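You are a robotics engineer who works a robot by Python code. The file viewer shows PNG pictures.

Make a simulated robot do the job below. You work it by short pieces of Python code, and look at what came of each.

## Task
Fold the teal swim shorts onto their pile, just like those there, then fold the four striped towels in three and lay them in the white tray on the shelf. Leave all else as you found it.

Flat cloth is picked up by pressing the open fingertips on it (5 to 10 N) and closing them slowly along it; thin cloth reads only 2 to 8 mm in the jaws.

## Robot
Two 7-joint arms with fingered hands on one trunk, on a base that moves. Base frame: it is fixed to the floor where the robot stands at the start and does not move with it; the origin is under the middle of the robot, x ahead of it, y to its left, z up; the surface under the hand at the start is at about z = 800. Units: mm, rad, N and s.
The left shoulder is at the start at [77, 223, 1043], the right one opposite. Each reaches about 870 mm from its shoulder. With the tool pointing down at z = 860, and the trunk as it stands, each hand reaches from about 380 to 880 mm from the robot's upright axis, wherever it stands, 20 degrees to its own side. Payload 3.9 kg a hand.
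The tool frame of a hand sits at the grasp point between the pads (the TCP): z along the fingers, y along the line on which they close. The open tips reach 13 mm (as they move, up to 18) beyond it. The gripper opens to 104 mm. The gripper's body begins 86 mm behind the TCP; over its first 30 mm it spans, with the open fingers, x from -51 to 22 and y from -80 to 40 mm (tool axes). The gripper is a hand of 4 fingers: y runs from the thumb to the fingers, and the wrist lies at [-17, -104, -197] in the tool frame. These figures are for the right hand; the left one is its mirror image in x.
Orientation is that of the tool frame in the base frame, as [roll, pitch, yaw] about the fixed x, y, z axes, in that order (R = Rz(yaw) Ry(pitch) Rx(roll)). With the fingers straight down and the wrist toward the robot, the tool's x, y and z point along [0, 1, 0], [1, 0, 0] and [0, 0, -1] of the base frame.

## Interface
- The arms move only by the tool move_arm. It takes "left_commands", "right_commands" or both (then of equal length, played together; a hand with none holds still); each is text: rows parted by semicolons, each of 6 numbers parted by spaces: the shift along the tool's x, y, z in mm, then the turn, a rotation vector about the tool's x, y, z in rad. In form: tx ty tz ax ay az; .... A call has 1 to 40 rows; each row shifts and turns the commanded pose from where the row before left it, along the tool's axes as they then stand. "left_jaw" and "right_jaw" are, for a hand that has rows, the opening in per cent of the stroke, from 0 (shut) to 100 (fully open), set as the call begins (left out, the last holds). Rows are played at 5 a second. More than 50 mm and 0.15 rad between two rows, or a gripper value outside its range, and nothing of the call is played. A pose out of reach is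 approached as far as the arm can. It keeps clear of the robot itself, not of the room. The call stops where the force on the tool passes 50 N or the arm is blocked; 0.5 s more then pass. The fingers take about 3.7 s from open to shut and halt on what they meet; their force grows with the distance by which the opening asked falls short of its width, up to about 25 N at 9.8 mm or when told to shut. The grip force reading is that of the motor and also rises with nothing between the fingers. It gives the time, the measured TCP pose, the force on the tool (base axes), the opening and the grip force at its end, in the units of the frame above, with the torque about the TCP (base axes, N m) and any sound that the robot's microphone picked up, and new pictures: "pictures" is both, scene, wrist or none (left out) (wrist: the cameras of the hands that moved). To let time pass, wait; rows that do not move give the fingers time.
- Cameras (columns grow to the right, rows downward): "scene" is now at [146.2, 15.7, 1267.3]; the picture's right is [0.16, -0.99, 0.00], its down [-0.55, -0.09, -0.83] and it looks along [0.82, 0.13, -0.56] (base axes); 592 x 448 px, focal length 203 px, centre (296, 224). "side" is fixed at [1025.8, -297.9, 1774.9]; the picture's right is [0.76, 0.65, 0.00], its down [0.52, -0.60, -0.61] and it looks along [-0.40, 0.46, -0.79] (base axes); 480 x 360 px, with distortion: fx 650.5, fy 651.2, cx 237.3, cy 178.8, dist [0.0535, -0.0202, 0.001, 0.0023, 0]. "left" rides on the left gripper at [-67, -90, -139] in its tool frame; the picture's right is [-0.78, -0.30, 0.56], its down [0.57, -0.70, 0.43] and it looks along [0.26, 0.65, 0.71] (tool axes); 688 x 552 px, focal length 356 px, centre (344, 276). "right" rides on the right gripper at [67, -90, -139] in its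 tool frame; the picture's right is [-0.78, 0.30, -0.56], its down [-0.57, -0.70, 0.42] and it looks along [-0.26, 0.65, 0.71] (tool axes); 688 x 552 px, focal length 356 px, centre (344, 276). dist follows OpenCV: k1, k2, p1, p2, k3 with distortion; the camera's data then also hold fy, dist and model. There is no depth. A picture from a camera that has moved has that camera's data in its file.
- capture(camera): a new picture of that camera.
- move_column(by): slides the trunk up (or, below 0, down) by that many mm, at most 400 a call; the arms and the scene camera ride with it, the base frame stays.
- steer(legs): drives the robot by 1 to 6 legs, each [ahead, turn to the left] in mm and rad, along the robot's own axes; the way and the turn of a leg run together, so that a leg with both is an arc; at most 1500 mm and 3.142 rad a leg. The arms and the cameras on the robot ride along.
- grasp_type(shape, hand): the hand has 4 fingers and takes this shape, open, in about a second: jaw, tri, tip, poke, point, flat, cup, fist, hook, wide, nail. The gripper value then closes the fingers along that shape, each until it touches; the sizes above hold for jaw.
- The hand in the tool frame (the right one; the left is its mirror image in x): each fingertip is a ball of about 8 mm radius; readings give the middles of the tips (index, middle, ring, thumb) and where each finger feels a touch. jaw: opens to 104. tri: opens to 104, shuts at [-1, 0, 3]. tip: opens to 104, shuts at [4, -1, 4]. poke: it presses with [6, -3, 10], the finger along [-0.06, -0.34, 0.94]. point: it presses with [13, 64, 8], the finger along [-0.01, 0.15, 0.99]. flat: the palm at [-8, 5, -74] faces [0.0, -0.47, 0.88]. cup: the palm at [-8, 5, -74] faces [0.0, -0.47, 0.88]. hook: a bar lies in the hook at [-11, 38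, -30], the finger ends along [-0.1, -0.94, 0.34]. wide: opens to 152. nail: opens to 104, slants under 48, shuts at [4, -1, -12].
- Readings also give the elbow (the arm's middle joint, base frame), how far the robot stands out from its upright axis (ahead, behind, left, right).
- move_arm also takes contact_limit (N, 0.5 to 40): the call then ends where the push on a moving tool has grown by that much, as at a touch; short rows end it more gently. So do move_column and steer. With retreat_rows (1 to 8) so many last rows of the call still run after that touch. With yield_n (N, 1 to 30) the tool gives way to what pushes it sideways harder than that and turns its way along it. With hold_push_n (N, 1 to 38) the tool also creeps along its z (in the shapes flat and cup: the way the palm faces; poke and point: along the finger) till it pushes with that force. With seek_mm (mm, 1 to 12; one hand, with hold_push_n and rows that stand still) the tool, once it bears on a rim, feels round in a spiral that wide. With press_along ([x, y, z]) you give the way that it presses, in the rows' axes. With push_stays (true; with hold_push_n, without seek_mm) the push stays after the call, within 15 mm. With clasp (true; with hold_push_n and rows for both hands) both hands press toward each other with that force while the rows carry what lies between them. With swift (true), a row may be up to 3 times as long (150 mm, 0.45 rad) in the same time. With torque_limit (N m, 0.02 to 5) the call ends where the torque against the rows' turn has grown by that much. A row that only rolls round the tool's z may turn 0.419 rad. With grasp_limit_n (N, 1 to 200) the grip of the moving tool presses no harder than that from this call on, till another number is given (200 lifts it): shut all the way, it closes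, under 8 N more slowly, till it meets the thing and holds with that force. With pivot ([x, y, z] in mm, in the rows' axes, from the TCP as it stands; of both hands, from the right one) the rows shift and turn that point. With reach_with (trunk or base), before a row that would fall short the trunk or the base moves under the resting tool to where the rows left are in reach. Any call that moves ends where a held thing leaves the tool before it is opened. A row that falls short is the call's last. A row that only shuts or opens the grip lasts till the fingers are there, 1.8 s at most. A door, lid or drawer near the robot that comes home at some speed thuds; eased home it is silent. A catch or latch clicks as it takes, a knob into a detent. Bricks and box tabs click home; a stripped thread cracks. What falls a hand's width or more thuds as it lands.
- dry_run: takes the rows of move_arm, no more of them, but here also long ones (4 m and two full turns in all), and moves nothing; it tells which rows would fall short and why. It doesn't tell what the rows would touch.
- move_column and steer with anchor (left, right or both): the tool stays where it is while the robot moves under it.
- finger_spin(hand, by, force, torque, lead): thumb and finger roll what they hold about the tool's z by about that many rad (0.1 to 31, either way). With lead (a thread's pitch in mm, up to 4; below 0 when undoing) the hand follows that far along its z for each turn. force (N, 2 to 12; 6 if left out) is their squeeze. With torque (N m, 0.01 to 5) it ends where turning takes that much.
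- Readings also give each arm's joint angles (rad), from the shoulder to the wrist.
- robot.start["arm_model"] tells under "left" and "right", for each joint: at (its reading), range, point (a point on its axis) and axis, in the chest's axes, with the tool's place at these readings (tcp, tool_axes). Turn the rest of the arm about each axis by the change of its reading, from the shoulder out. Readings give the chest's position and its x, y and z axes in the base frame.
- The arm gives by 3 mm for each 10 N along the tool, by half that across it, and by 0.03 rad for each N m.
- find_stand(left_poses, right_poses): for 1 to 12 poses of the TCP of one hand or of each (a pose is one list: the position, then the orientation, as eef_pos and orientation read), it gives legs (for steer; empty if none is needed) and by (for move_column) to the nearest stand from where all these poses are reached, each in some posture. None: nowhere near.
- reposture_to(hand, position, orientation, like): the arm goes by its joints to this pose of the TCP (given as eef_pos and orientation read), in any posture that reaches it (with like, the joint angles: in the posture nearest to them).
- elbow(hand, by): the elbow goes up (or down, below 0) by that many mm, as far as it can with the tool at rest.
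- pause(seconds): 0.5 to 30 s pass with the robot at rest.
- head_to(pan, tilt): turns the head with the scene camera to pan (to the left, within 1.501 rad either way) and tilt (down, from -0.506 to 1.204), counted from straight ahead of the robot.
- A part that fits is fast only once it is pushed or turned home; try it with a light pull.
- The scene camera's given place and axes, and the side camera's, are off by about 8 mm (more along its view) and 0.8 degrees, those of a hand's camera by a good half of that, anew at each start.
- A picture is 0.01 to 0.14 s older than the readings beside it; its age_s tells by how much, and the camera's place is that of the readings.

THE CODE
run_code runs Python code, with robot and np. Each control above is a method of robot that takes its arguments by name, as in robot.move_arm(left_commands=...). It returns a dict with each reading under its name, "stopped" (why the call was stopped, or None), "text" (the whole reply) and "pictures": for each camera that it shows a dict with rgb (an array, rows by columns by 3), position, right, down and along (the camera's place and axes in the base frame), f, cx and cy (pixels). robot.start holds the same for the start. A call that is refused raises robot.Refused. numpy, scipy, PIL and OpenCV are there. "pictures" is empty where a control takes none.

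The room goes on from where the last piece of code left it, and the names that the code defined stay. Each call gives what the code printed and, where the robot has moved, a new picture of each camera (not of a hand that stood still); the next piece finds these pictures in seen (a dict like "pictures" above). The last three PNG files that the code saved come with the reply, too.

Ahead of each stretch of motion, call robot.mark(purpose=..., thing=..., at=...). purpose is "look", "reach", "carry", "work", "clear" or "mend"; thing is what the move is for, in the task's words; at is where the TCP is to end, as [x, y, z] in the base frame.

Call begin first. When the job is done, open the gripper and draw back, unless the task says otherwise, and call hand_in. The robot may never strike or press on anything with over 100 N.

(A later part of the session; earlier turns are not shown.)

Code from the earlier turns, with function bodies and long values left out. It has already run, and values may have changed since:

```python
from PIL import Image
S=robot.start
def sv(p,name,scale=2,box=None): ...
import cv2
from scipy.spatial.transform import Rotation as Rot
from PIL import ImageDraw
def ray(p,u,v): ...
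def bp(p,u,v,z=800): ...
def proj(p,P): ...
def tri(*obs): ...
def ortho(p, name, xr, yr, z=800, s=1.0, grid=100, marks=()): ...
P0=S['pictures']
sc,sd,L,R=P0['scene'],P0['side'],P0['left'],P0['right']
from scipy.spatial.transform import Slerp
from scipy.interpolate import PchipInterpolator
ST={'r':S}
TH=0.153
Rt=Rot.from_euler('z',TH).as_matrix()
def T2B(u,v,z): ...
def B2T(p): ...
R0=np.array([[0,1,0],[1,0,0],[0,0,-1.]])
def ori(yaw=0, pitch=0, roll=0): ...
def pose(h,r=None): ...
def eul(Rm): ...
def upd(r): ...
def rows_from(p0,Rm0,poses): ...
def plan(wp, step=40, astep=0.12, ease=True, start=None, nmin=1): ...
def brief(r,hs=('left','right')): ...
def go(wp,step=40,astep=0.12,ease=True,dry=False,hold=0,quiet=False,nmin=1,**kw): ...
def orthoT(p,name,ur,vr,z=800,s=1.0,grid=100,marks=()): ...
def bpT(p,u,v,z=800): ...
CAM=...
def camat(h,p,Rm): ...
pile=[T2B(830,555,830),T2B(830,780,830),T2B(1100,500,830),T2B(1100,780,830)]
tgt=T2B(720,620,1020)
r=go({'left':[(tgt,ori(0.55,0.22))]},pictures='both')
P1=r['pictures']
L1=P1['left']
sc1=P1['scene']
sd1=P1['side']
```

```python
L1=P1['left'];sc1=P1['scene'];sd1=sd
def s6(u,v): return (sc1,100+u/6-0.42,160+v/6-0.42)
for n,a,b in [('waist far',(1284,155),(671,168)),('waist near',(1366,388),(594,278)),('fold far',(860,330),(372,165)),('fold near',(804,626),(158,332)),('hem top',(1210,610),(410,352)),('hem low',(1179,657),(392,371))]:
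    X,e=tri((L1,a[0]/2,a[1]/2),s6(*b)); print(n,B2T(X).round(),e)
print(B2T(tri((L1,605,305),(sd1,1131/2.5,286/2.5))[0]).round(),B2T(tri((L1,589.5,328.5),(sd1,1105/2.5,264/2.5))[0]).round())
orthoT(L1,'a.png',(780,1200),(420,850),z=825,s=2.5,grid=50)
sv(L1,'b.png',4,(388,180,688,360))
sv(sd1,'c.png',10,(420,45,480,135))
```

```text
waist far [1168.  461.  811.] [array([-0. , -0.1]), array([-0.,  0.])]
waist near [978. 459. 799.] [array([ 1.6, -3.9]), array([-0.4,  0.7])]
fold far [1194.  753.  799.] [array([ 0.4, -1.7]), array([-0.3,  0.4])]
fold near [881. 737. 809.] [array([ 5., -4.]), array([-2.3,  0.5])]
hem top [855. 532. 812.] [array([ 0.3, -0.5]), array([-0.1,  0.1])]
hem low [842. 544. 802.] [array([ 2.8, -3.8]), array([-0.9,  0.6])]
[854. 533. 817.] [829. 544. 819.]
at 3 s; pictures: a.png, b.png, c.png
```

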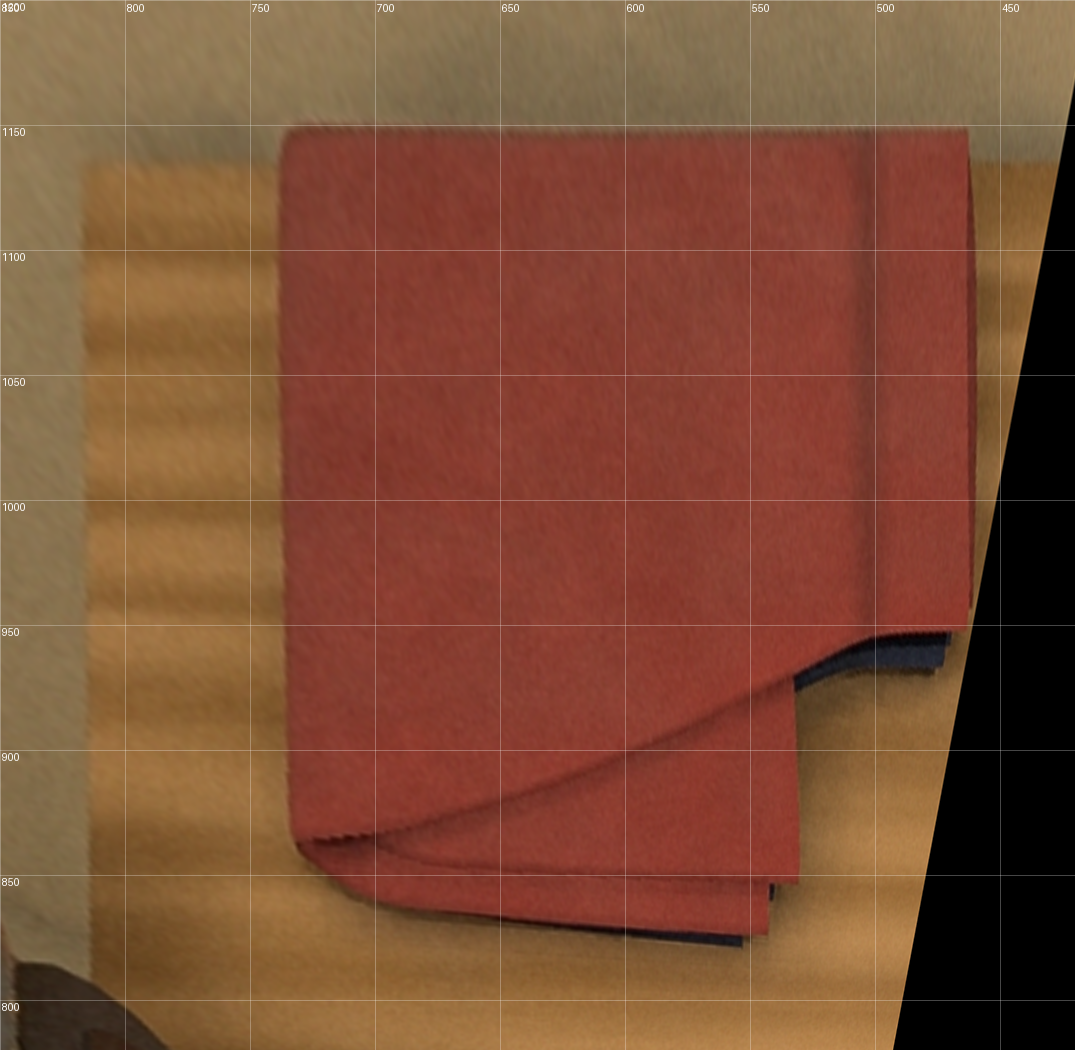

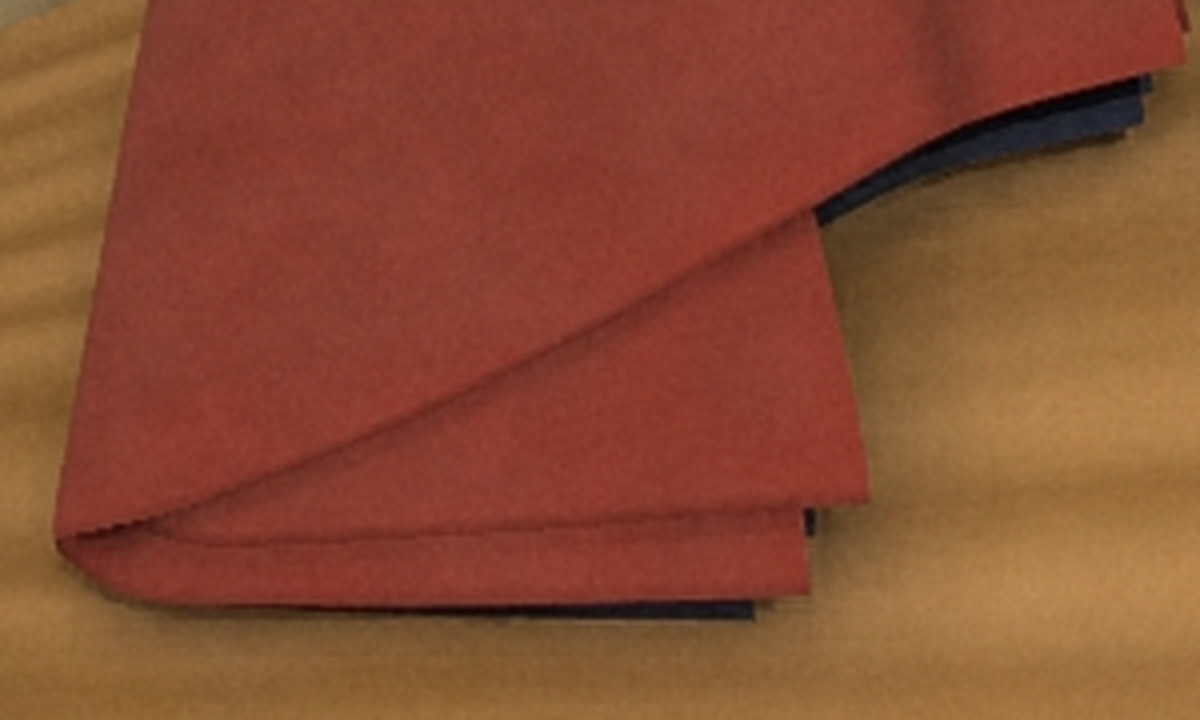

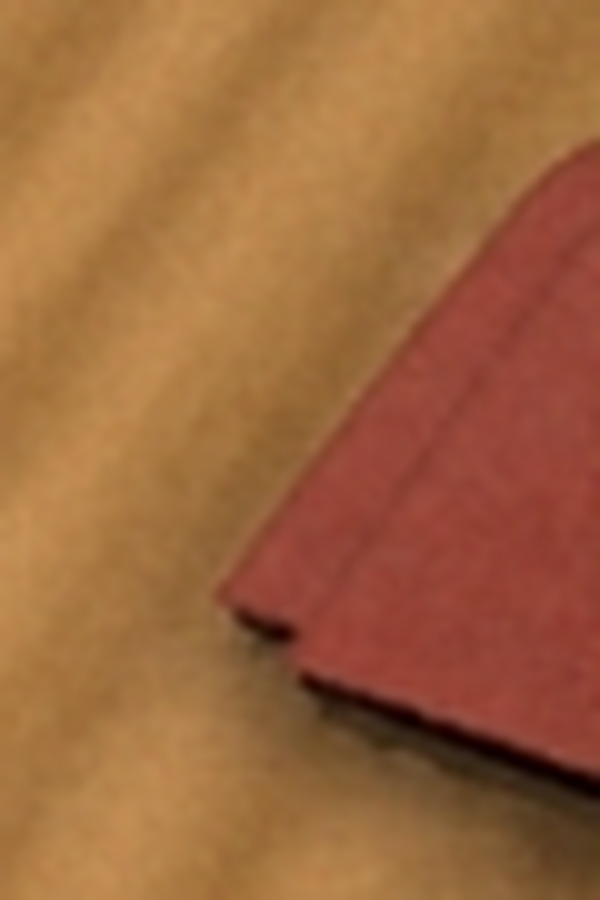

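```python
sd1=robot.capture(camera='side')['pictures']['side']
sv(sd1,'a.png',3.5,(0,0,240,360))
for px in [(28,75),(20,45),(10,100),(105,237),(85,222),(20,325)]:
    o,d=ray(sd1,*px); print(px,[ (o+d*(z-o[2])/d[2]).round().tolist() for z in (1050,950,850,750,300,200)])
AM=S['arm_model']
def rotm(a,t):
    K=np.array([[0,-a[2],a[1]],[a[2],0,-a[0]],[-a[1],a[0],0]]); return np.eye(3)+np.sin(t)*K+(1-np.cos(t))*K@K
MD={h:dict(at=np.array(AM[h]['at']),pt=np.array(AM[h]['point']),ax=np.array([np.array(a)/np.linalg.norm(a) for a in AM[h]['axis']]),tcp=np.array(AM[h]['tcp']),R=Rot.from_matrix(np.array(AM[h]['tool_axes']).T).as_matrix(),rg=np.array(AM[h]['range'])) for h in AM}
def fk(h,q):
    m=MD[h]; Rm=np.eye(3); t=np.zeros(3); pts=[];axs=[]
    for i in range(7):
        pts.append(Rm@m['pt'][i]+t); axs.append(Rm@m['ax'][i])
        Ri=rotm(m['ax'][i],q[i]-m['at'][i]); t=t+Rm@(m['pt'][i]-Ri@m['pt'][i]); Rm=Rm@Ri
    return Rm@m['tcp']+t,Rm@m['R'],np.array(pts),np.array(axs)
p,Rm,pts,_=fk('left',ST['r']['left_joint angles']); print(p+ST['r']['chest position'],ST['r']['left_eef_pos'])
print(np.linalg.norm(pts[3]-pts[1]),np.linalg.norm(pts[5]-pts[3]),Rm.T@(pts[5]-p),Rm.T@(pts[6]-p))
```

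```text
(28, 75) [[275.0, 60.0, 1050.0], [171.0, 110.0, 950.0], [68.0, 159.0, 850.0], [-36.0, 209.0, 750.0], [-502.0, 431.0, 300.0], [-606.0, 481.0, 200.0]]
(20, 45) [[208.0, 97.0, 1050.0], [95.0, 151.0, 950.0], [-17.0, 205.0, 850.0], [-130.0, 260.0, 750.0], [-638.0, 505.0, 300.0], [-751.0, 559.0, 200.0]]
(10, 100) [[298.0, 8.0, 1050.0], [198.0, 50.0, 950.0], [97.0, 92.0, 850.0], [-3.0, 134.0, 750.0], [-455.0, 324.0, 300.0], [-555.0, 366.0, 200.0]]
(105, 237) [[594.0, -65.0, 1050.0], [535.0, -33.0, 950.0], [475.0, -0.0, 850.0], [416.0, 32.0, 750.0], [148.0, 177.0, 300.0], [88.0, 209.0, 200.0]]
(85, 222) [[556.0, -66.0, 1050.0], [492.0, -34.0, 950.0], [427.0, -2.0, 850.0], [362.0, 30.0, 750.0], [71.0, 173.0, 300.0], [6.0, 205.0, 200.0]]
(20, 325) [[610.0, -214.0, 1050.0], [553.0, -202.0, 950.0], [495.0, -190.0, 850.0], [438.0, -179.0, 750.0], [180.0, -126.0, 300.0], [123.0, -115.0, 200.0]]
[ 615.4162383   722.48654819 1019.52563476] [615.9, 722.3, 1019.5]
290.7118671280635 351.3211058024451 [  16.815921   -104.38588906 -196.58379859] [  16.81816109  -71.33576528 -152.62132239]
at 3 s; pictures: a.png
```

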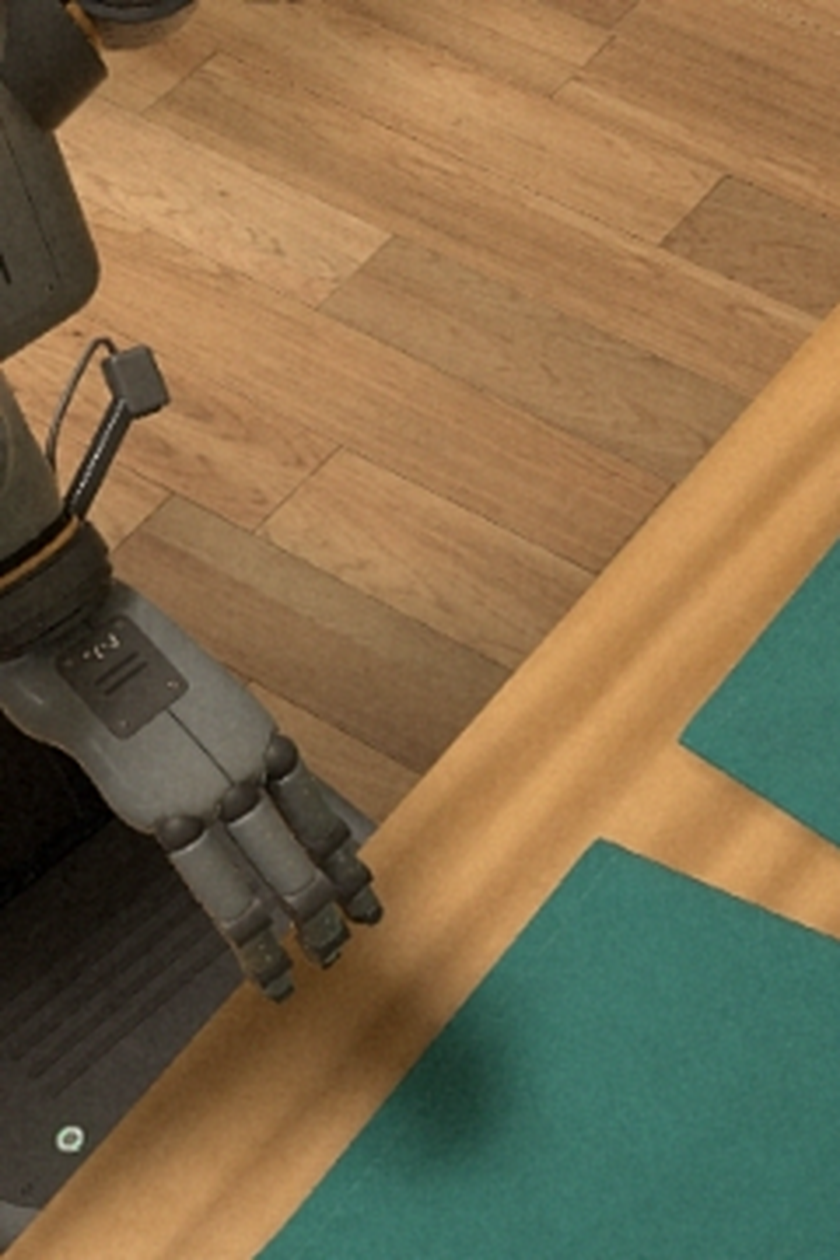

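```python
from scipy.optimize import least_squares
def segd(a,b,c,d,n=7):
    t=np.linspace(0,1,n)[:,None]; A=a+(b-a)*t; C=c+(d-c)*t
    return np.min(np.linalg.norm(A[:,None]-C[None],axis=-1))
def boxd(P):
    lo=np.array([-120,-125,-135]);hi=np.array([140,125,110]); return np.linalg.norm(np.maximum(np.maximum(lo-P,P-hi),0),axis=-1).min()
def body(h,q):
    p,Rm,pts,_=fk(h,q); sg=1 if h=='right' else -1
    return [(pts[2],pts[3],55),(pts[3],pts[5],50),(pts[5],p+Rm@[-13*sg,-20,-80],42),(p+Rm@[-13*sg,-20,-80],p,35),(p+Rm@[67*sg,-90,-139],p+Rm@[30*sg,-90,-150],18)]
def selfclr(h,q):
    t=np.linspace(0,1,8)[:,None]; b=body(h,q)
    return min([boxd(a+(c-a)*t)-r for a,c,r in b[1:]]+[boxd(b[0][0]+(b[0][1]-b[0][0])*t[3:])-55])
def armclr(ql,qr):
    return min(segd(a,b,c,d)-r-s for a,b,r in body('left',ql) for c,d,s in body('right',qr))
def tochest(stand,p,Rm):
    u,v,hd,z=stand; Rc=Rot.from_euler('z',TH+hd).as_matrix(); o=T2B(u,v,z)
    return Rc.T@(p-o),Rc.T@Rm
def ik(h,p,Rm,q0,it=60,null=0.15):
    m=MD[h]; q=np.array(q0,float); lo,hi=m['rg'][:,0]+0.03,m['rg'][:,1]-0.03; mid=(lo+hi)/2; hw=(hi-lo)/2
    for k in range(it):
        x,Rx,pts,axs=fk(h,q)
        e=np.r_[(p-x)/300,Rot.from_matrix(Rm@Rx.T).as_rotvec()]
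        if k>6 and np.linalg.norm(e)<3e-4: break
        J=np.vstack([np.cross(axs,x-pts).T/300,axs.T])
        Ji=J.T@np.linalg.inv(J@J.T+2e-3*np.eye(6))
        g=-((q-mid)/hw)**5*null*(k<12)
        dq=Ji@e+(np.eye(7)-Ji@J)@g
        q=np.clip(q+dq*min(1,0.4/np.abs(dq).max()),lo,hi)
    x,Rx,_,_=fk(h,q)
    return q,np.linalg.norm(p-x)+200*Rot.from_matrix(Rm@Rx.T).magnitude()
def simpath(stand,poses,q0=None,show=True):
    q=dict(q0 or {h:ST['r'][h+'_joint angles'] for h in ('left','right')}); n=len(list(poses.values())[0]); res=[]
    for i in range(n):
        row=[]
        for h in poses:
            q[h],e=ik(h,*tochest(stand,*poses[h][i]),q[h]); rg=MD[h]['rg']
            row+=[e,selfclr(h,q[h]),np.min(np.minimum(q[h]-rg[:,0],rg[:,1]-q[h])[[0,1,2,4,5,6]]),q[h][3]]
        row.append(armclr(q['left'],q['right'])); res.append(row)
        if show: print(np.round(row,2).tolist(),[np.round(q[h],1).tolist() for h in poses])
    return np.array(res),q
def foldA(yl,yr,n=5):
    L=[];Rr=[]
    for a in np.linspace(0,np.pi,n):
        L.append((T2B(575,30-280*np.cos(a),815+265*np.sin(a)),ori(yl,0.4*a/np.pi)))
        Rr.append((T2B(995,30-170*np.cos(a),815+160*np.sin(a)),ori(yr)))
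    return {'left':L,'right':Rr}
for st in [(250,30,0.2,1042),(280,30,0.2,1042),(250,0,0.35,1042),(280,50,0.1,1042),(220,0,0.4,1042),(250,60,0.3,1042)]:
    res,q=simpath(st,foldA(-1.35,1.25),show=False)
    print(st,'errL %.0f errR %.0f self %.0f %.0f lim %.2f %.2f elbow %.2f %.2f arms %.0f'%(res[:,0].max(),res[:,4].max(),res[:,1].min(),res[:,5].min(),res[:,2].min(),res[:,6].min(),res[:,3].min(),res[:,7].min(),res[:,8].min()))
_=simpath((260,30,0.25,1042),foldA(-1.35,1.25))
print('left wall',bpT(sc,10,375,0).round(),bpT(sc,52,338,0).round(),'legs',bpT(sc,143,396,0).round(),bpT(sc,503,402,0).round(),bpT(sc,568,403,0).round())
for px in[(0,103),(148,206)]:
    o,d=ray(L1,*px);o=B2T(o);d=B2T(d);print((o+d*(1180-o[0])/d[0]).round())
```

```text
(250, 30, 0.2, 1042) errL 0 errR 512 self 39 79 lim 0.26 0.03 elbow 1.72 0.06 arms -43
(280, 30, 0.2, 1042) errL 21 errR 354 self 24 83 lim 0.20 0.03 elbow 1.78 0.07 arms -21
(250, 0, 0.35, 1042) errL 0 errR 352 self 17 91 lim 0.14 0.03 elbow 1.71 0.06 arms -16
(280, 50, 0.1, 1042) errL 59 errR 404 self 40 77 lim 0.28 0.03 elbow 1.78 0.07 arms -46
(220, 0, 0.4, 1042) errL 0 errR 456 self 22 107 lim 0.12 0.03 elbow 1.59 0.06 arms -41
(250, 60, 0.3, 1042) errL 0 errR 415 self 13 102 lim 0.03 0.03 elbow 1.50 0.09 arms -67
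[0.02, 25.3, 0.17, 1.7, 384.17, 152.99, 0.03, 0.29, -35.1] [[1.1, -0.2, -1.2, 1.7, 0.8, -1.3, 0.4], [1.2, 0.8, -0.6, 0.3, -1.4, 1.4, -3.0]]
[0.1, 47.5, 0.41, 2.04, 314.49, 155.54, 0.03, 0.53, -27.39] [[1.3, 0.0, -0.8, 2.0, 1.1, -1.5, 0.5], [1.3, 0.9, -0.6, 0.5, -1.5, 1.5, -3.0]]
[0.1, 93.77, 0.44, 2.38, 269.07, 135.67, 0.03, 0.49, 117.94] [[1.2, 0.5, -0.3, 2.4, 1.6, -1.6, 0.3], [1.4, 0.7, -0.7, 0.5, -1.6, 1.5, -3.0]]
[0.0, 173.5, 0.46, 2.45, 278.74, 100.91, 0.03, 0.14, 247.98] [[0.4, 0.9, 0.2, 2.5, 2.1, -1.5, -0.3], [1.6, 0.4, -0.8, 0.1, -1.5, 1.3, -3.0]]
[0.06, 173.21, 0.48, 2.29, 333.46, 81.44, 0.03, 0.06, 318.88] [[-0.1, 0.8, 0.2, 2.3, 1.9, -1.5, -1.0], [1.5, 0.2, -0.9, 0.1, -1.3, 1.1, -3.0]]
left wall [ 577. 1513.    0.] [ 768. 1482.    0.] legs [495. 752.   0.] [  486. -1008.     0.] [  485. -1319.     0.]
[1180. 1494. 1370.]
[1180. 1474. 1025.]
at 3 s; pictures: none, as the robot has not moved
```

```python
qn={'left':np.array([0.8,0.9,0,1.8,1.2,-1.5,0.5]),'right':np.array([1.0,1.0,-0.5,1.5,1.2,-1.4,0.5])}
def summ(st,res): print(st,'errL %.0f errR %.0f self %.0f %.0f lim %.2f %.2f elbow %.2f %.2f arms %.0f'%(res[:,0].max(),res[:,4].max(),res[:,1].min(),res[:,5].min(),res[:,2].min(),res[:,6].min(),res[:,3].min(),res[:,7].min(),res[:,8].min()))
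for st in [(250,30,0.2,1042),(280,30,0.2,1042),(250,0,0.35,1042),(280,0,0.2,1042),(220,0,0.4,1042),(250,-40,0.4,1042),(280,-40,0.3,1042),(290,0,0.1,1042)]:
    res,q=simpath(st,foldA(-1.35,1.25),qn,show=False); summ(st,res)
_=simpath((270,0,0.25,1042),foldA(-1.35,1.25),qn)
def foldA2(yl,yr,n=5):
    L=[];Rr=[]
    for a in np.linspace(0,np.pi,n):
        Rr.append((T2B(575,30-280*np.cos(a),815+265*np.sin(a)),ori(yr)))
        L.append((T2B(995,30-170*np.cos(a),815+160*np.sin(a)),ori(yl)))
    return {'left':L,'right':Rr}
for st in [(280,60,-0.2,1042),(250,60,-0.35,1042),(280,30,-0.2,1042)]:
    res,q=simpath(st,foldA2(-1.25,1.35),qn,show=False); summ(st,res)
```

```text
(250, 30, 0.2, 1042) errL 0 errR 11 self 45 74 lim 0.29 0.50 elbow 1.73 0.24 arms -7
(280, 30, 0.2, 1042) errL 20 errR 0 self 30 100 lim 0.28 0.55 elbow 1.80 0.83 arms -0
(250, 0, 0.35, 1042) errL 0 errR 0 self 39 110 lim 0.23 0.56 elbow 1.73 0.75 arms 6
(280, 0, 0.2, 1042) errL 5 errR 0 self 29 85 lim 0.36 0.57 elbow 1.91 0.61 arms 19
(220, 0, 0.4, 1042) errL 0 errR 3 self 36 101 lim 0.18 0.54 elbow 1.61 0.36 arms -3
(250, -40, 0.4, 1042) errL 0 errR 0 self 44 104 lim 0.30 0.59 elbow 1.84 0.63 arms 28
(280, -40, 0.3, 1042) errL 0 errR 0 self 27 94 lim 0.35 0.60 elbow 1.98 0.69 arms 37
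(290, 0, 0.1, 1042) errL 50 errR 12 self 30 56 lim 0.38 0.34 elbow 2.00 0.24 arms 23
[0.05, 47.11, 0.32, 1.85, 0.02, 172.6, 0.69, 1.31, 16.55] [[1.2, -0.1, -1.3, 1.9, 0.9, -1.2, 0.5], [0.8, 1.0, -0.5, 1.3, 1.6, -1.3, -0.7]]
[0.05, 32.66, 0.56, 2.16, 0.03, 169.05, 0.57, 1.31, 15.05] [[1.4, 0.2, -0.8, 2.2, 1.2, -1.4, 0.5], [1.1, 1.0, -0.5, 1.3, 1.6, -1.4, -0.6]]
[0.11, 91.72, 0.52, 2.43, 0.02, 146.68, 0.59, 1.19, 165.67] [[1.1, 0.7, -0.3, 2.4, 1.8, -1.5, 0.3], [1.3, 0.8, -0.7, 1.2, 1.5, -1.4, -0.4]]
[0.1, 177.99, 0.41, 2.42, 0.01, 116.76, 0.74, 0.94, 305.78] [[0.4, 1.0, 0.3, 2.4, 2.2, -1.6, -0.3], [1.4, 0.5, -0.8, 0.9, 1.4, -1.3, -0.4]]
[0.06, 174.61, 0.42, 2.24, 0.05, 93.86, 0.67, 0.67, 343.2] [[-0.1, 0.8, 0.3, 2.2, 2.0, -1.6, -1.0], [1.4, 0.3, -0.9, 0.7, 1.4, -1.1, -0.5]]
(280, 60, -0.2, 1042) errL 0 errR 0 self 82 30 lim 0.55 0.39 elbow 0.60 1.95 arms 18
(250, 60, -0.35, 1042) errL 0 errR 0 self 105 52 lim 0.52 0.37 elbow 0.73 1.77 arms 3
(280, 30, -0.2, 1042) errL 0 errR 11 self 95 39 lim 0.53 0.43 elbow 0.82 1.84 arms -2
at 3 s; pictures: none, as the robot has not moved
```

```python
sc=P0['scene']
sv(sc1,'a.png',6,(360,80,592,190))
def onu(p,u,v,U):
    o,d=ray(p,u,v);o=B2T(o);d=B2T(d);return o+d*(U-o[0])/d[0]
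X=onu(sc,373.5,119,1180);print('shelf back left',X.round())
print('front left',bpT(sc,410,139,X[2]).round(),'front',bpT(sc,590,135.5,X[2]).round())
print('tray bottom FL',bpT(sc,425,134,X[2]).round(),'BL',bpT(sc,386,119,X[2]).round())
sv(P0['right'],'b.png',3,(380,0,688,260))
A=orthoT(P0['right'],None,(480,1100),(-350,150),z=803,s=1.4,grid=50);B=orthoT(P0['left'],None,(480,1100),(-100,400),z=803,s=1.4,grid=50)
I=Image.new('RGB',(A.width+B.width,A.height));I.paste(B,(0,0));I.paste(A,(B.width,0));I.save('c.png')
```

```text
shelf back left [1180. -350. 1144.]
front left [ 758. -323. 1144.] front [ 812. -889. 1144.]
tray bottom FL [ 831. -403. 1144.] BL [1180. -407. 1144.]
at 3 s; pictures: a.png, b.png, c.png
```

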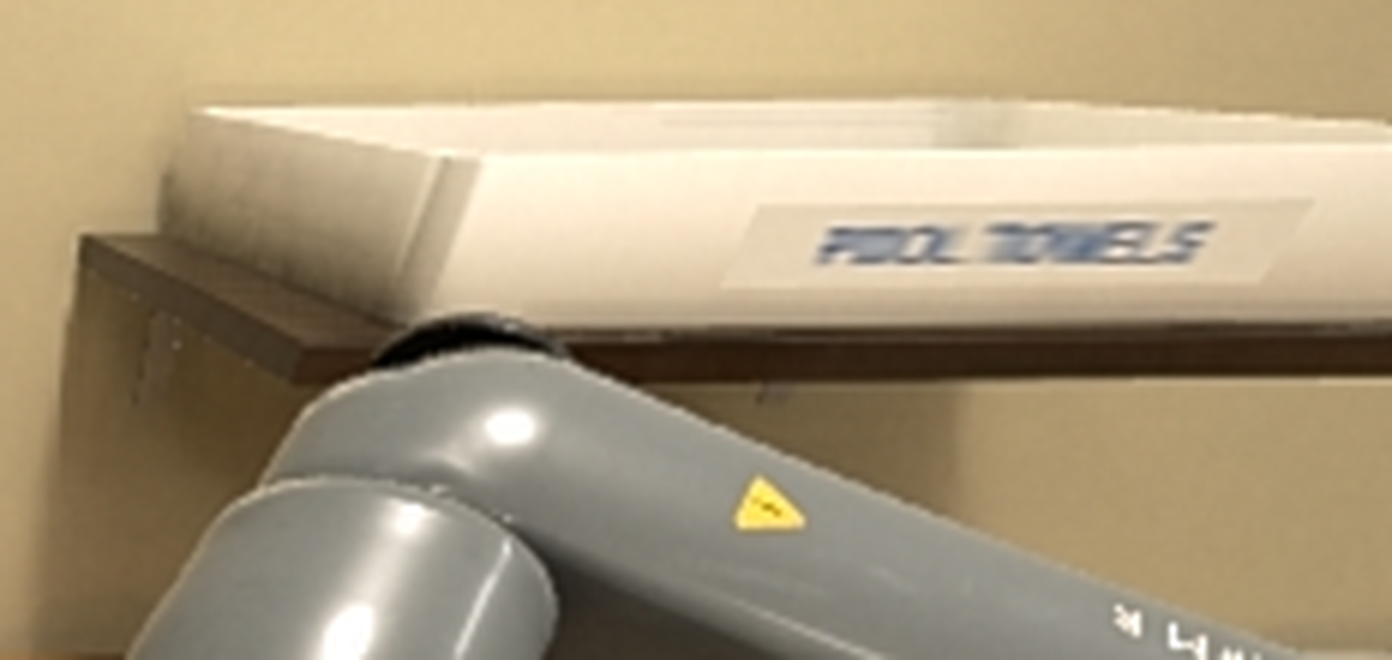

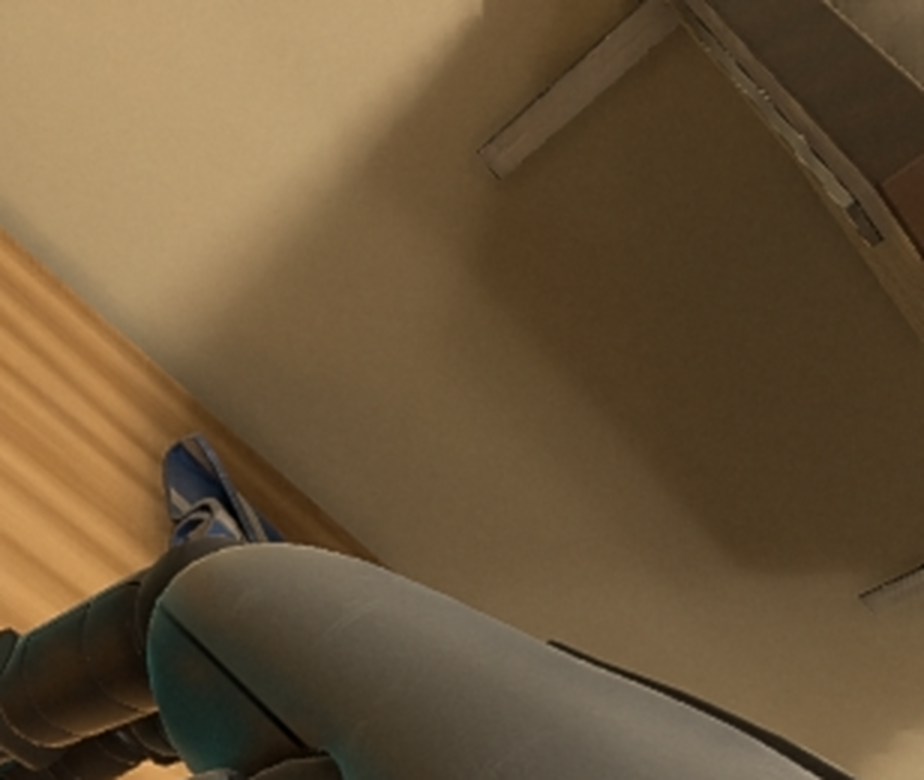

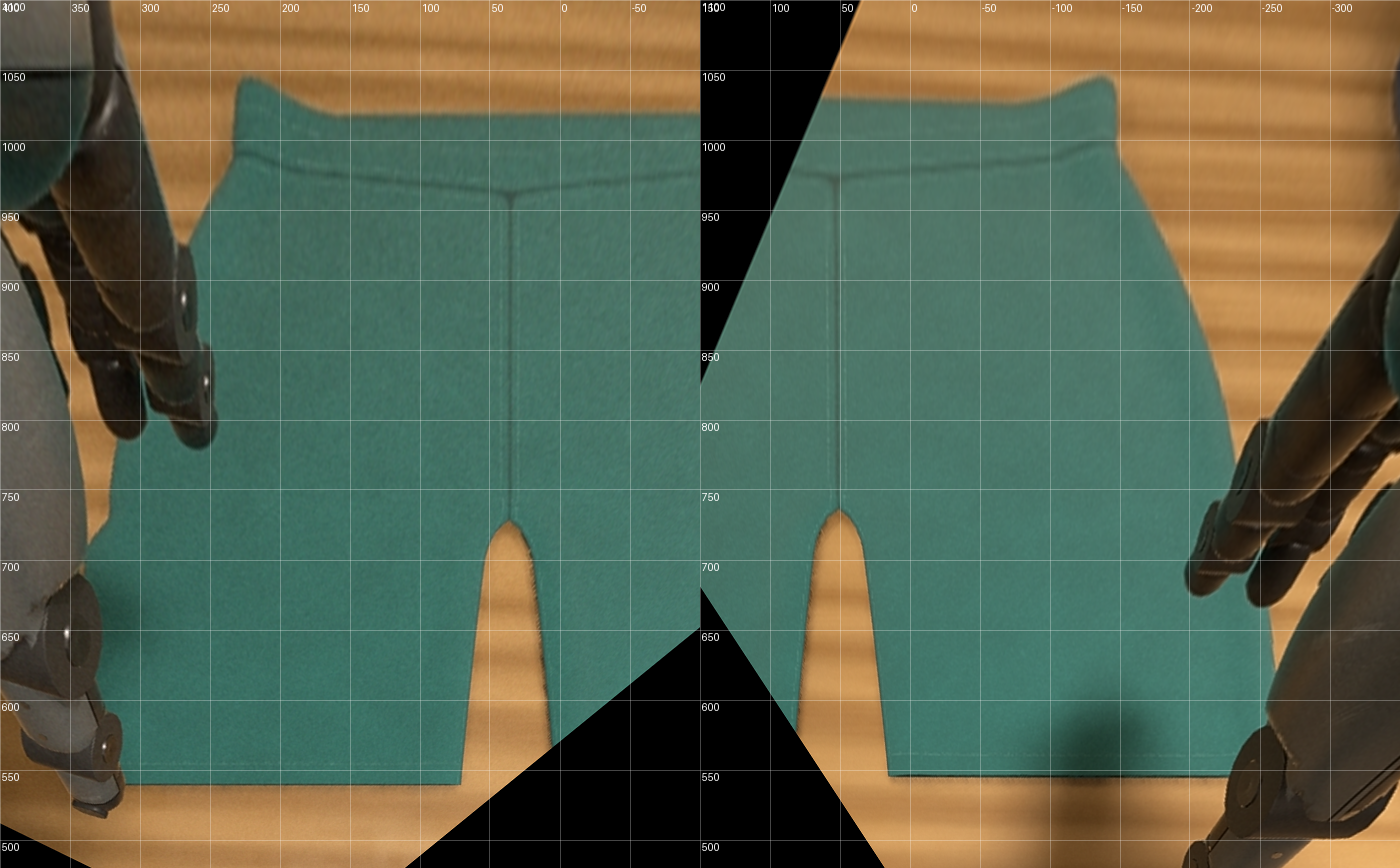

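```python
def foldA2(yl0,yl1,yr0,yr1,pl1=0.3,pr1=0,n=7):
    L=[];Rr=[]
    for a in np.linspace(0,np.pi,n):
        s=a/np.pi
        Rr.append((T2B(572,38-280*np.cos(a),815+265*np.sin(a)),ori(yr0+(yr1-yr0)*s,pr1*s)))
        L.append((T2B(992,38-170*np.cos(a),815+160*np.sin(a)),ori(yl0+(yl1-yl0)*s,pl1*s)))
    return {'left':L,'right':Rr}
qn={'left':np.array([0.9,1.2,-0.3,1.5,1.2,-1.4,0.5]),'right':np.array([1.0,1.0,-0.5,1.8,1.2,-1.4,0.5])}
for st in [(280,60,-0.2,1042),(280,90,-0.25,1042),(260,90,-0.35,1042),(280,120,-0.35,1042),(260,60,-0.25,1042),(280,90,-0.25,1100),(260,130,-0.45,1042)]:
    res,q=simpath(st,foldA2(-1.3,-1.5,1.4,1.5),qn,show=False); summ(st,res)
_=simpath((275,90,-0.28,1042),foldA2(-1.3,-1.5,1.4,1.5),qn)
```

```text
(280, 60, -0.2, 1042) errL 0 errR 0 self 88 51 lim 0.57 0.44 elbow 0.65 1.90 arms -4
(280, 90, -0.25, 1042) errL 0 errR 0 self 86 37 lim 0.60 0.41 elbow 0.60 1.97 arms 13
(260, 90, -0.35, 1042) errL 0 errR 0 self 103 55 lim 0.60 0.44 elbow 0.71 1.84 arms 3
(280, 120, -0.35, 1042) errL 0 errR 0 self 100 26 lim 0.65 0.45 elbow 0.75 2.00 arms 24
(260, 60, -0.25, 1042) errL 0 errR 0 self 85 63 lim 0.54 0.45 elbow 0.45 1.81 arms -11
(280, 90, -0.25, 1100) errL 2 errR 0 self 74 37 lim 0.50 0.49 elbow 0.36 1.91 arms 25
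(260, 130, -0.45, 1042) errL 0 errR 0 self 111 41 lim 0.65 0.39 elbow 0.76 1.90 arms 21
[0.09, 92.25, 0.65, 0.66, 0.06, 211.87, 0.61, 2.33, 323.89] [[1.4, 0.3, -0.8, 0.7, 1.4, -1.1, -0.5], [-0.0, 1.3, 0.1, 2.3, 2.0, -1.4, -0.9]]
[0.01, 109.4, 0.8, 0.89, 0.06, 204.24, 0.52, 2.35, 316.88] [[1.4, 0.4, -0.8, 0.9, 1.4, -1.2, -0.5], [0.3, 1.5, 0.2, 2.3, 2.3, -1.5, -0.7]]
[0.02, 130.51, 0.7, 1.1, 0.07, 148.74, 0.49, 2.35, 292.47] [[1.3, 0.6, -0.7, 1.1, 1.5, -1.3, -0.5], [1.0, 1.4, -0.2, 2.4, 2.4, -1.5, -0.3]]
[0.02, 151.48, 0.64, 1.24, 0.06, 109.07, 0.65, 2.31, 185.84] [[1.2, 0.8, -0.6, 1.2, 1.6, -1.4, -0.5], [1.5, 1.0, -0.5, 2.3, 2.2, -1.4, 0.1]]
[0.03, 167.8, 0.61, 1.3, 0.03, 59.59, 0.85, 2.2, 71.18] [[1.1, 1.0, -0.4, 1.3, 1.8, -1.4, -0.7], [1.7, 0.6, -0.9, 2.2, 1.9, -1.2, 0.3]]
[0.03, 175.28, 0.61, 1.27, 0.01, 40.99, 0.72, 2.06, 10.11] [[0.9, 1.0, -0.4, 1.3, 1.9, -1.4, -0.9], [1.8, 0.3, -1.2, 2.1, 1.5, -0.9, 0.4]]
[0.03, 171.3, 0.63, 1.16, 0.01, 64.33, 0.52, 1.93, 20.73] [[0.8, 0.9, -0.3, 1.2, 1.9, -1.4, -1.1], [1.7, 0.1, -1.5, 1.9, 1.2, -0.7, 0.5]]
at 3 s; pictures: none, as the robot has not moved
```

```python
LOG=[]
def stand_now():
    x=ST['r']['robot x, y, heading']; t=B2T([x[0],x[1],0]); return (t[0],t[1],x[2]-TH,ST['r']['chest position'][2])
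def rel(stand,p,Rm):
    # pose that, carried along from the present stand, arrives at (p,Rm) at the given stand
    pc,Rc=tochest(stand,p,Rm); u,v,hd,z=stand_now(); Rz=Rot.from_euler('z',TH+hd).as_matrix()
    return Rz@pc+T2B(u,v,z),Rz@Rc
def legs_to(u,v,hd,n=2,back=False):
    u0,v0,h0,_=stand_now()
    def fw(legs):
        x,y,h=u0,v0,h0
        for d,t in legs:
            c=d*np.sinc(t/2/np.pi); x+=c*np.cos(h+t/2); y+=c*np.sin(h+t/2); h+=t
        return np.array([x,y,h])
    s=least_squares(lambda a:np.r_[(fw(a.reshape(-1,2))-[u,v,hd])*[1,1,500]*10,a[0::2]*0.01,a[1::2]*3],np.tile([-100. if back else 100.,0.01],n))
    return s.x.reshape(-1,2).round(3).tolist()
SA=(275,110,-0.33,1042)
print(legs_to(*SA[:3]))
pr,Rr=rel(SA,T2B(572,-235,915),ori(1.42)); pl,Rl=rel(SA,T2B(990,-115,915),ori(-1.35))
qr,e=ik('right',*tochest(stand_now(),pr,Rr),[0,1.3,0.1,2.3,2.0,-1.4,-0.9]); print(pr,qr.round(2),e)
robot.mark(purpose='reach',thing='teal swim shorts',at=T2B(572,-235,815).round().tolist())
r=upd(robot.reposture_to(hand='right',position=pr.tolist(),orientation=eul(Rr),like=qr.tolist())); brief(r)
r=go({'left':[(pl,Rl)]},left_jaw=45,pictures='both'); LOG.append(r)
print(r['left_fingertips'])
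```

```text
[[221.401, 1.096], [92.171, -1.277]]
[ 392.48685153 -226.67091444  914.9       ] [ 0.28  1.4   0.09  2.24  2.2  -1.55 -0.86] 0.051014498956985295
t=8.4 stopped=None
 left T[ 719.   620.2 1019.3] y[0.83 0.51 0.21] z[ 0.18  0.11 -0.98] F[0.0, 0.5, 0.2] open 103.7 gf 0.0
    q[0.848, 1.286, -0.175, 0.995, 0.773, -1.22, 0.393] elbow[ 298.  434. 1035.]
 right T[ 353.6 -283.1  914.8] y[-0.03  1.    0.  ] z[-0.  0. -1.] F[0.1, 0.0, -0.1] open 103.7 gf 0.0
    q[0.298, 1.414, 0.079, 2.246, 2.208, -1.532, -0.86] elbow[  63. -520. 1012.]
 base T[-1.  2.] hd -0.149 chest z 1041
t=12.7 stopped=None
 left T[745.5 -90.9 916.2] y[ 0.39 -0.92  0.  ] z[ 0.  0. -1.] F[0.1, 0.2, 0.2] open 46.8 gf 0.1
    q[1.408, 0.349, -0.618, 0.785, 1.274, -1.314, -0.463] elbow[ 410.  161. 1035.]
 base T[-1.  2.] hd -0.149 chest z 1041
   left joints allow a turn about the tool's z of : [0.0, -1.92]
[[-9.4, 30.7, 4.4], [10.8, 31.1, 3.9], [32.7, 31.9, 0.0], [0.3, -33.0, 2.9]]
at 13 s; pictures: scene, right, left, side
```

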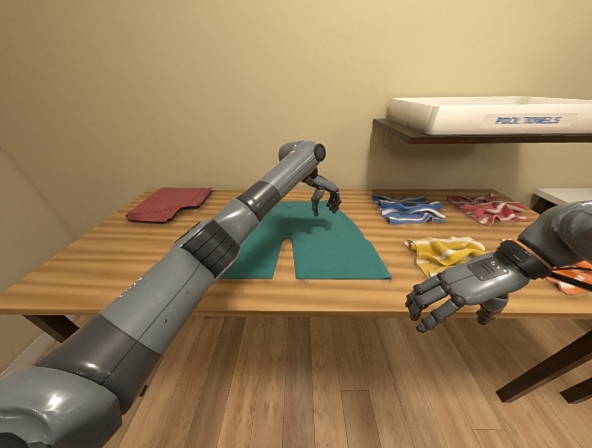

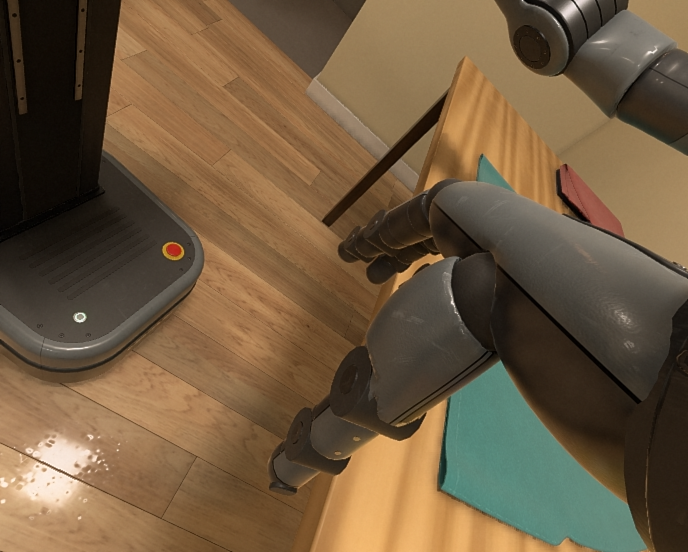

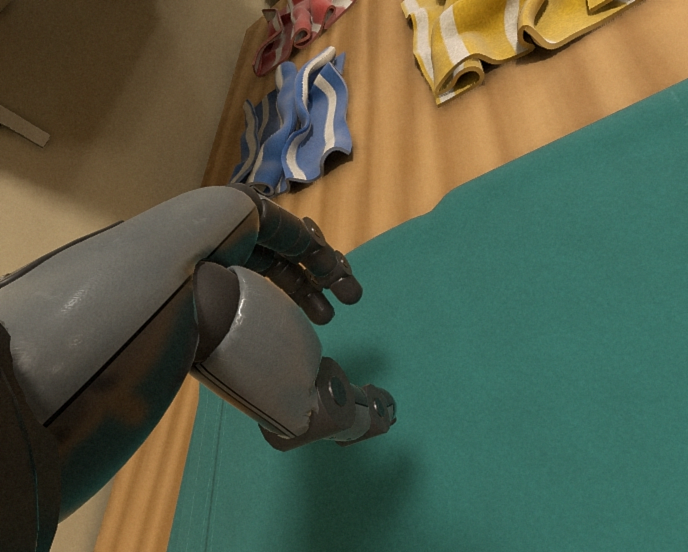

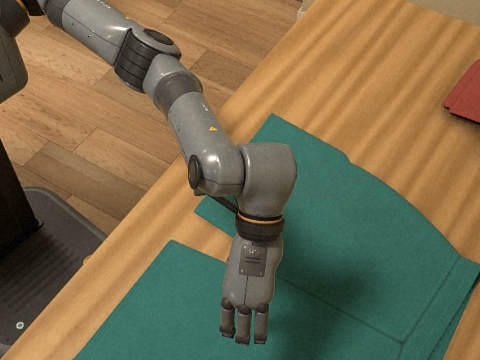

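```python
def legs_to(u,v,hd,d0=40,d1=40,back=False):
    u0,v0,h0,_=stand_now(); sg=-1 if back else 1
    def mk(a): return [[sg*d0,a[0]],[a[1],0],[sg*d1,a[2]]]
    def fw(legs):
        x,y,h=u0,v0,h0
        for d,t in legs:
            c=d*np.sinc(t/2/np.pi); x+=c*np.cos(h+t/2); y+=c*np.sin(h+t/2); h+=t
        return np.array([x,y,h])
    b=np.arctan2(sg*(v-v0),sg*(u-u0))
    s=least_squares(lambda a:(fw(mk(a))-[u,v,hd])*[1,1,500],[b-h0,sg*np.hypot(u-u0,v-v0),hd-b])
    return [[round(float(d),1),round(float(t),3)] for d,t in mk(s.x)]
lg=legs_to(*SA[:3]); print(lg)
robot.mark(purpose='reach',thing='teal swim shorts',at=T2B(990,-140,815).round().tolist())
r=upd(robot.steer(legs=lg)); brief(r)
def caps(cs=('scene','left','right','side')):
    out={c:robot.capture(camera=c)['pictures'][c] for c in cs}
    LOG.append(dict(ST['r'],pictures=out)); return out
P=caps()
```

```text
[[40.0, 0.613], [221.6, 0.0], [40.0, -0.794]]
t=18.5 stopped=None
 left T[ 992.7 -122.4  915.9] y[ 0.22 -0.98  0.  ] z[ 0.01 -0.   -1.  ] F[0.2, -0.1, 0.4] open 46.8 gf 0.1
    q[1.407, 0.349, -0.614, 0.785, 1.271, -1.314, -0.461] elbow[ 709.  188. 1035.]
 right T[ 570.6 -239.2  914.3] y[0.16 0.99 0.  ] z[ 0.  0. -1.] F[0.0, 0.0, -0.1] open 103.7 gf 0.1
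    q[0.291, 1.414, 0.082, 2.248, 2.204, -1.532, -0.862] elbow[ 240. -416. 1013.]
 base T[277. 109.] hd -0.341 chest z 1041
at 18 s; pictures: scene, right, left, side
```

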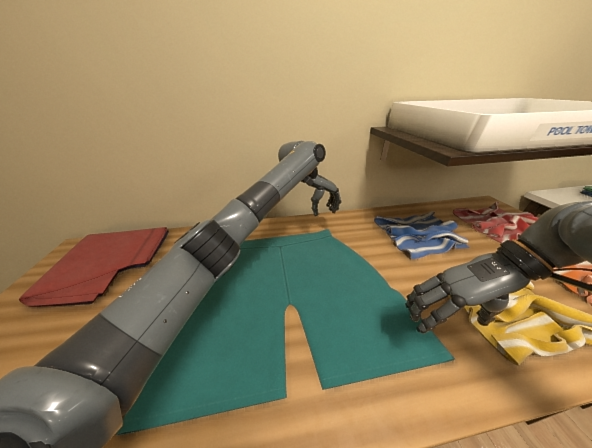

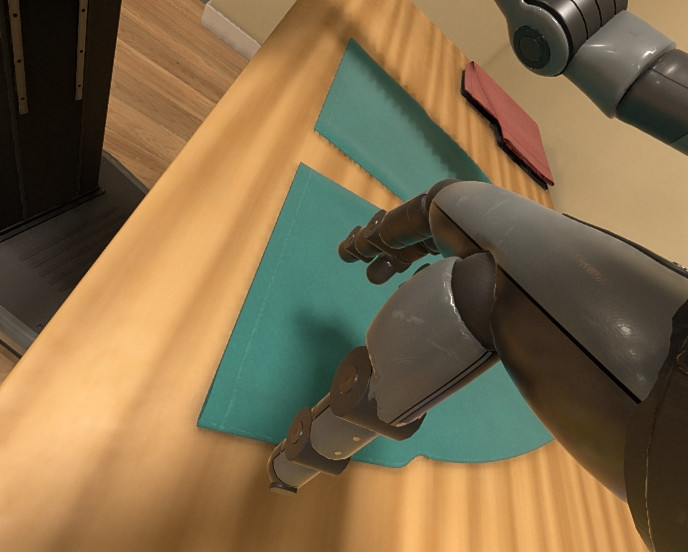

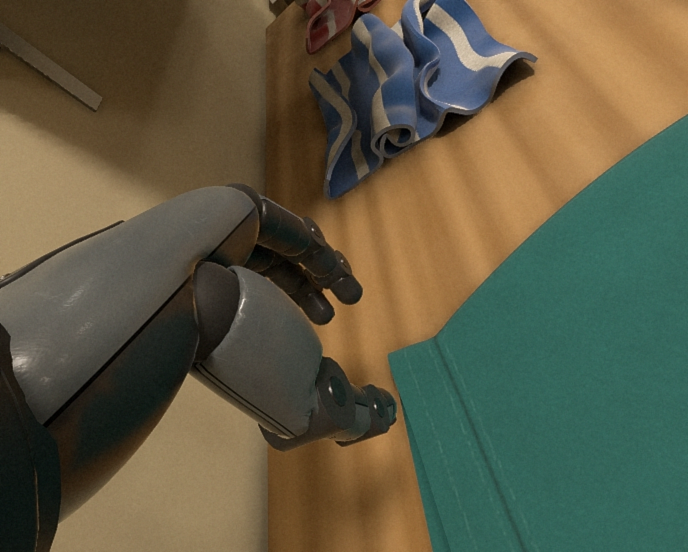

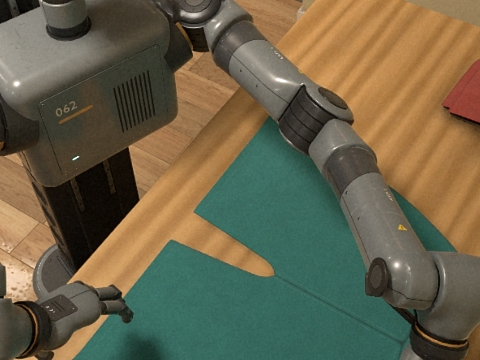

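```python
P3=P; P2=LOG[0]['pictures']; 
if 'side' not in P2: P2['side']=P3['side']
V={'s0':P0['scene'],'l0':P0['left'],'r0':P0['right'],'d0':P0['side'],'s1':P1['scene'],'l1':P1['left'],'s2':P2['scene'],'l2':P2['left'],'s3':P3['scene'],'l3':P3['left'],'r3':P3['right']}
OB={'cr':{'s0':(287.3,238.5),'d0':(274.5,274),'l0':(507,153),'r0':(153,96),'s3':(290,304)},
 'Li':{'s0':(272.9,278.5),'d0':(194,211.3),'l0':(649,276),'s3':(286,398),'r3':(315,129)},
 'Ri':{'s0':(296,279),'d0':(171.3,239.7),'r0':(72,248),'s3':(322,389),'r3':(301,162)},
 'Lo':{'s0':(178.5,277.7),'d0':(272,113),'r3':(351,38)},
 'Ro':{'s0':(392,279),'s3':(454,360),'r3':(197,425)},
 'wc':{'s0':(289.3,207),'d0':(402.5,342.5),'l0':(402,98),'r0':(233,19),'s3':(280,248)},
 'wr':{'l3':(388,353),'s3':(329,229),'s0':(330.5,199.7),'r0':(350,84)},
 'ph':{'l1':(605,305),'d0':(450,111)},
 'pl':{'l1':(589.5,328.5),'d0':(442,104.5)},
 'bl':{'l3':(536,58),'l2':(352,152)},
}
def sheet(OB,name,w=14,sc_=5):
    items=[(k,vn,px) for k in OB for vn,px in OB[k].items()]; n=len(items); cols=9
    I=Image.new('RGB',(cols*(2*w*sc_+4),((n+cols-1)//cols)*(2*w*sc_+4)))
    for i,(k,vn,px) in enumerate(items):
        M=np.array([[sc_,0,(w-px[0])*sc_],[0,sc_,(w-px[1])*sc_]],float)
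        c=Image.fromarray(cv2.warpAffine(np.asarray(V[vn]['rgb']).astype(np.uint8),M,(2*w*sc_,2*w*sc_),flags=cv2.INTER_CUBIC)); d=ImageDraw.Draw(c)
        d.ellipse([w*sc_-2,w*sc_-2,w*sc_+2,w*sc_+2],outline='magenta'); d.text((2,2),k+' '+vn,fill='white')
        I.paste(c,((i%cols)*(2*w*sc_+4),(i//cols)*(2*w*sc_+4)))
    I.save(name)
sheet(OB,'a.png',16,5)
```

```text
at 18 s; pictures: a.png
```

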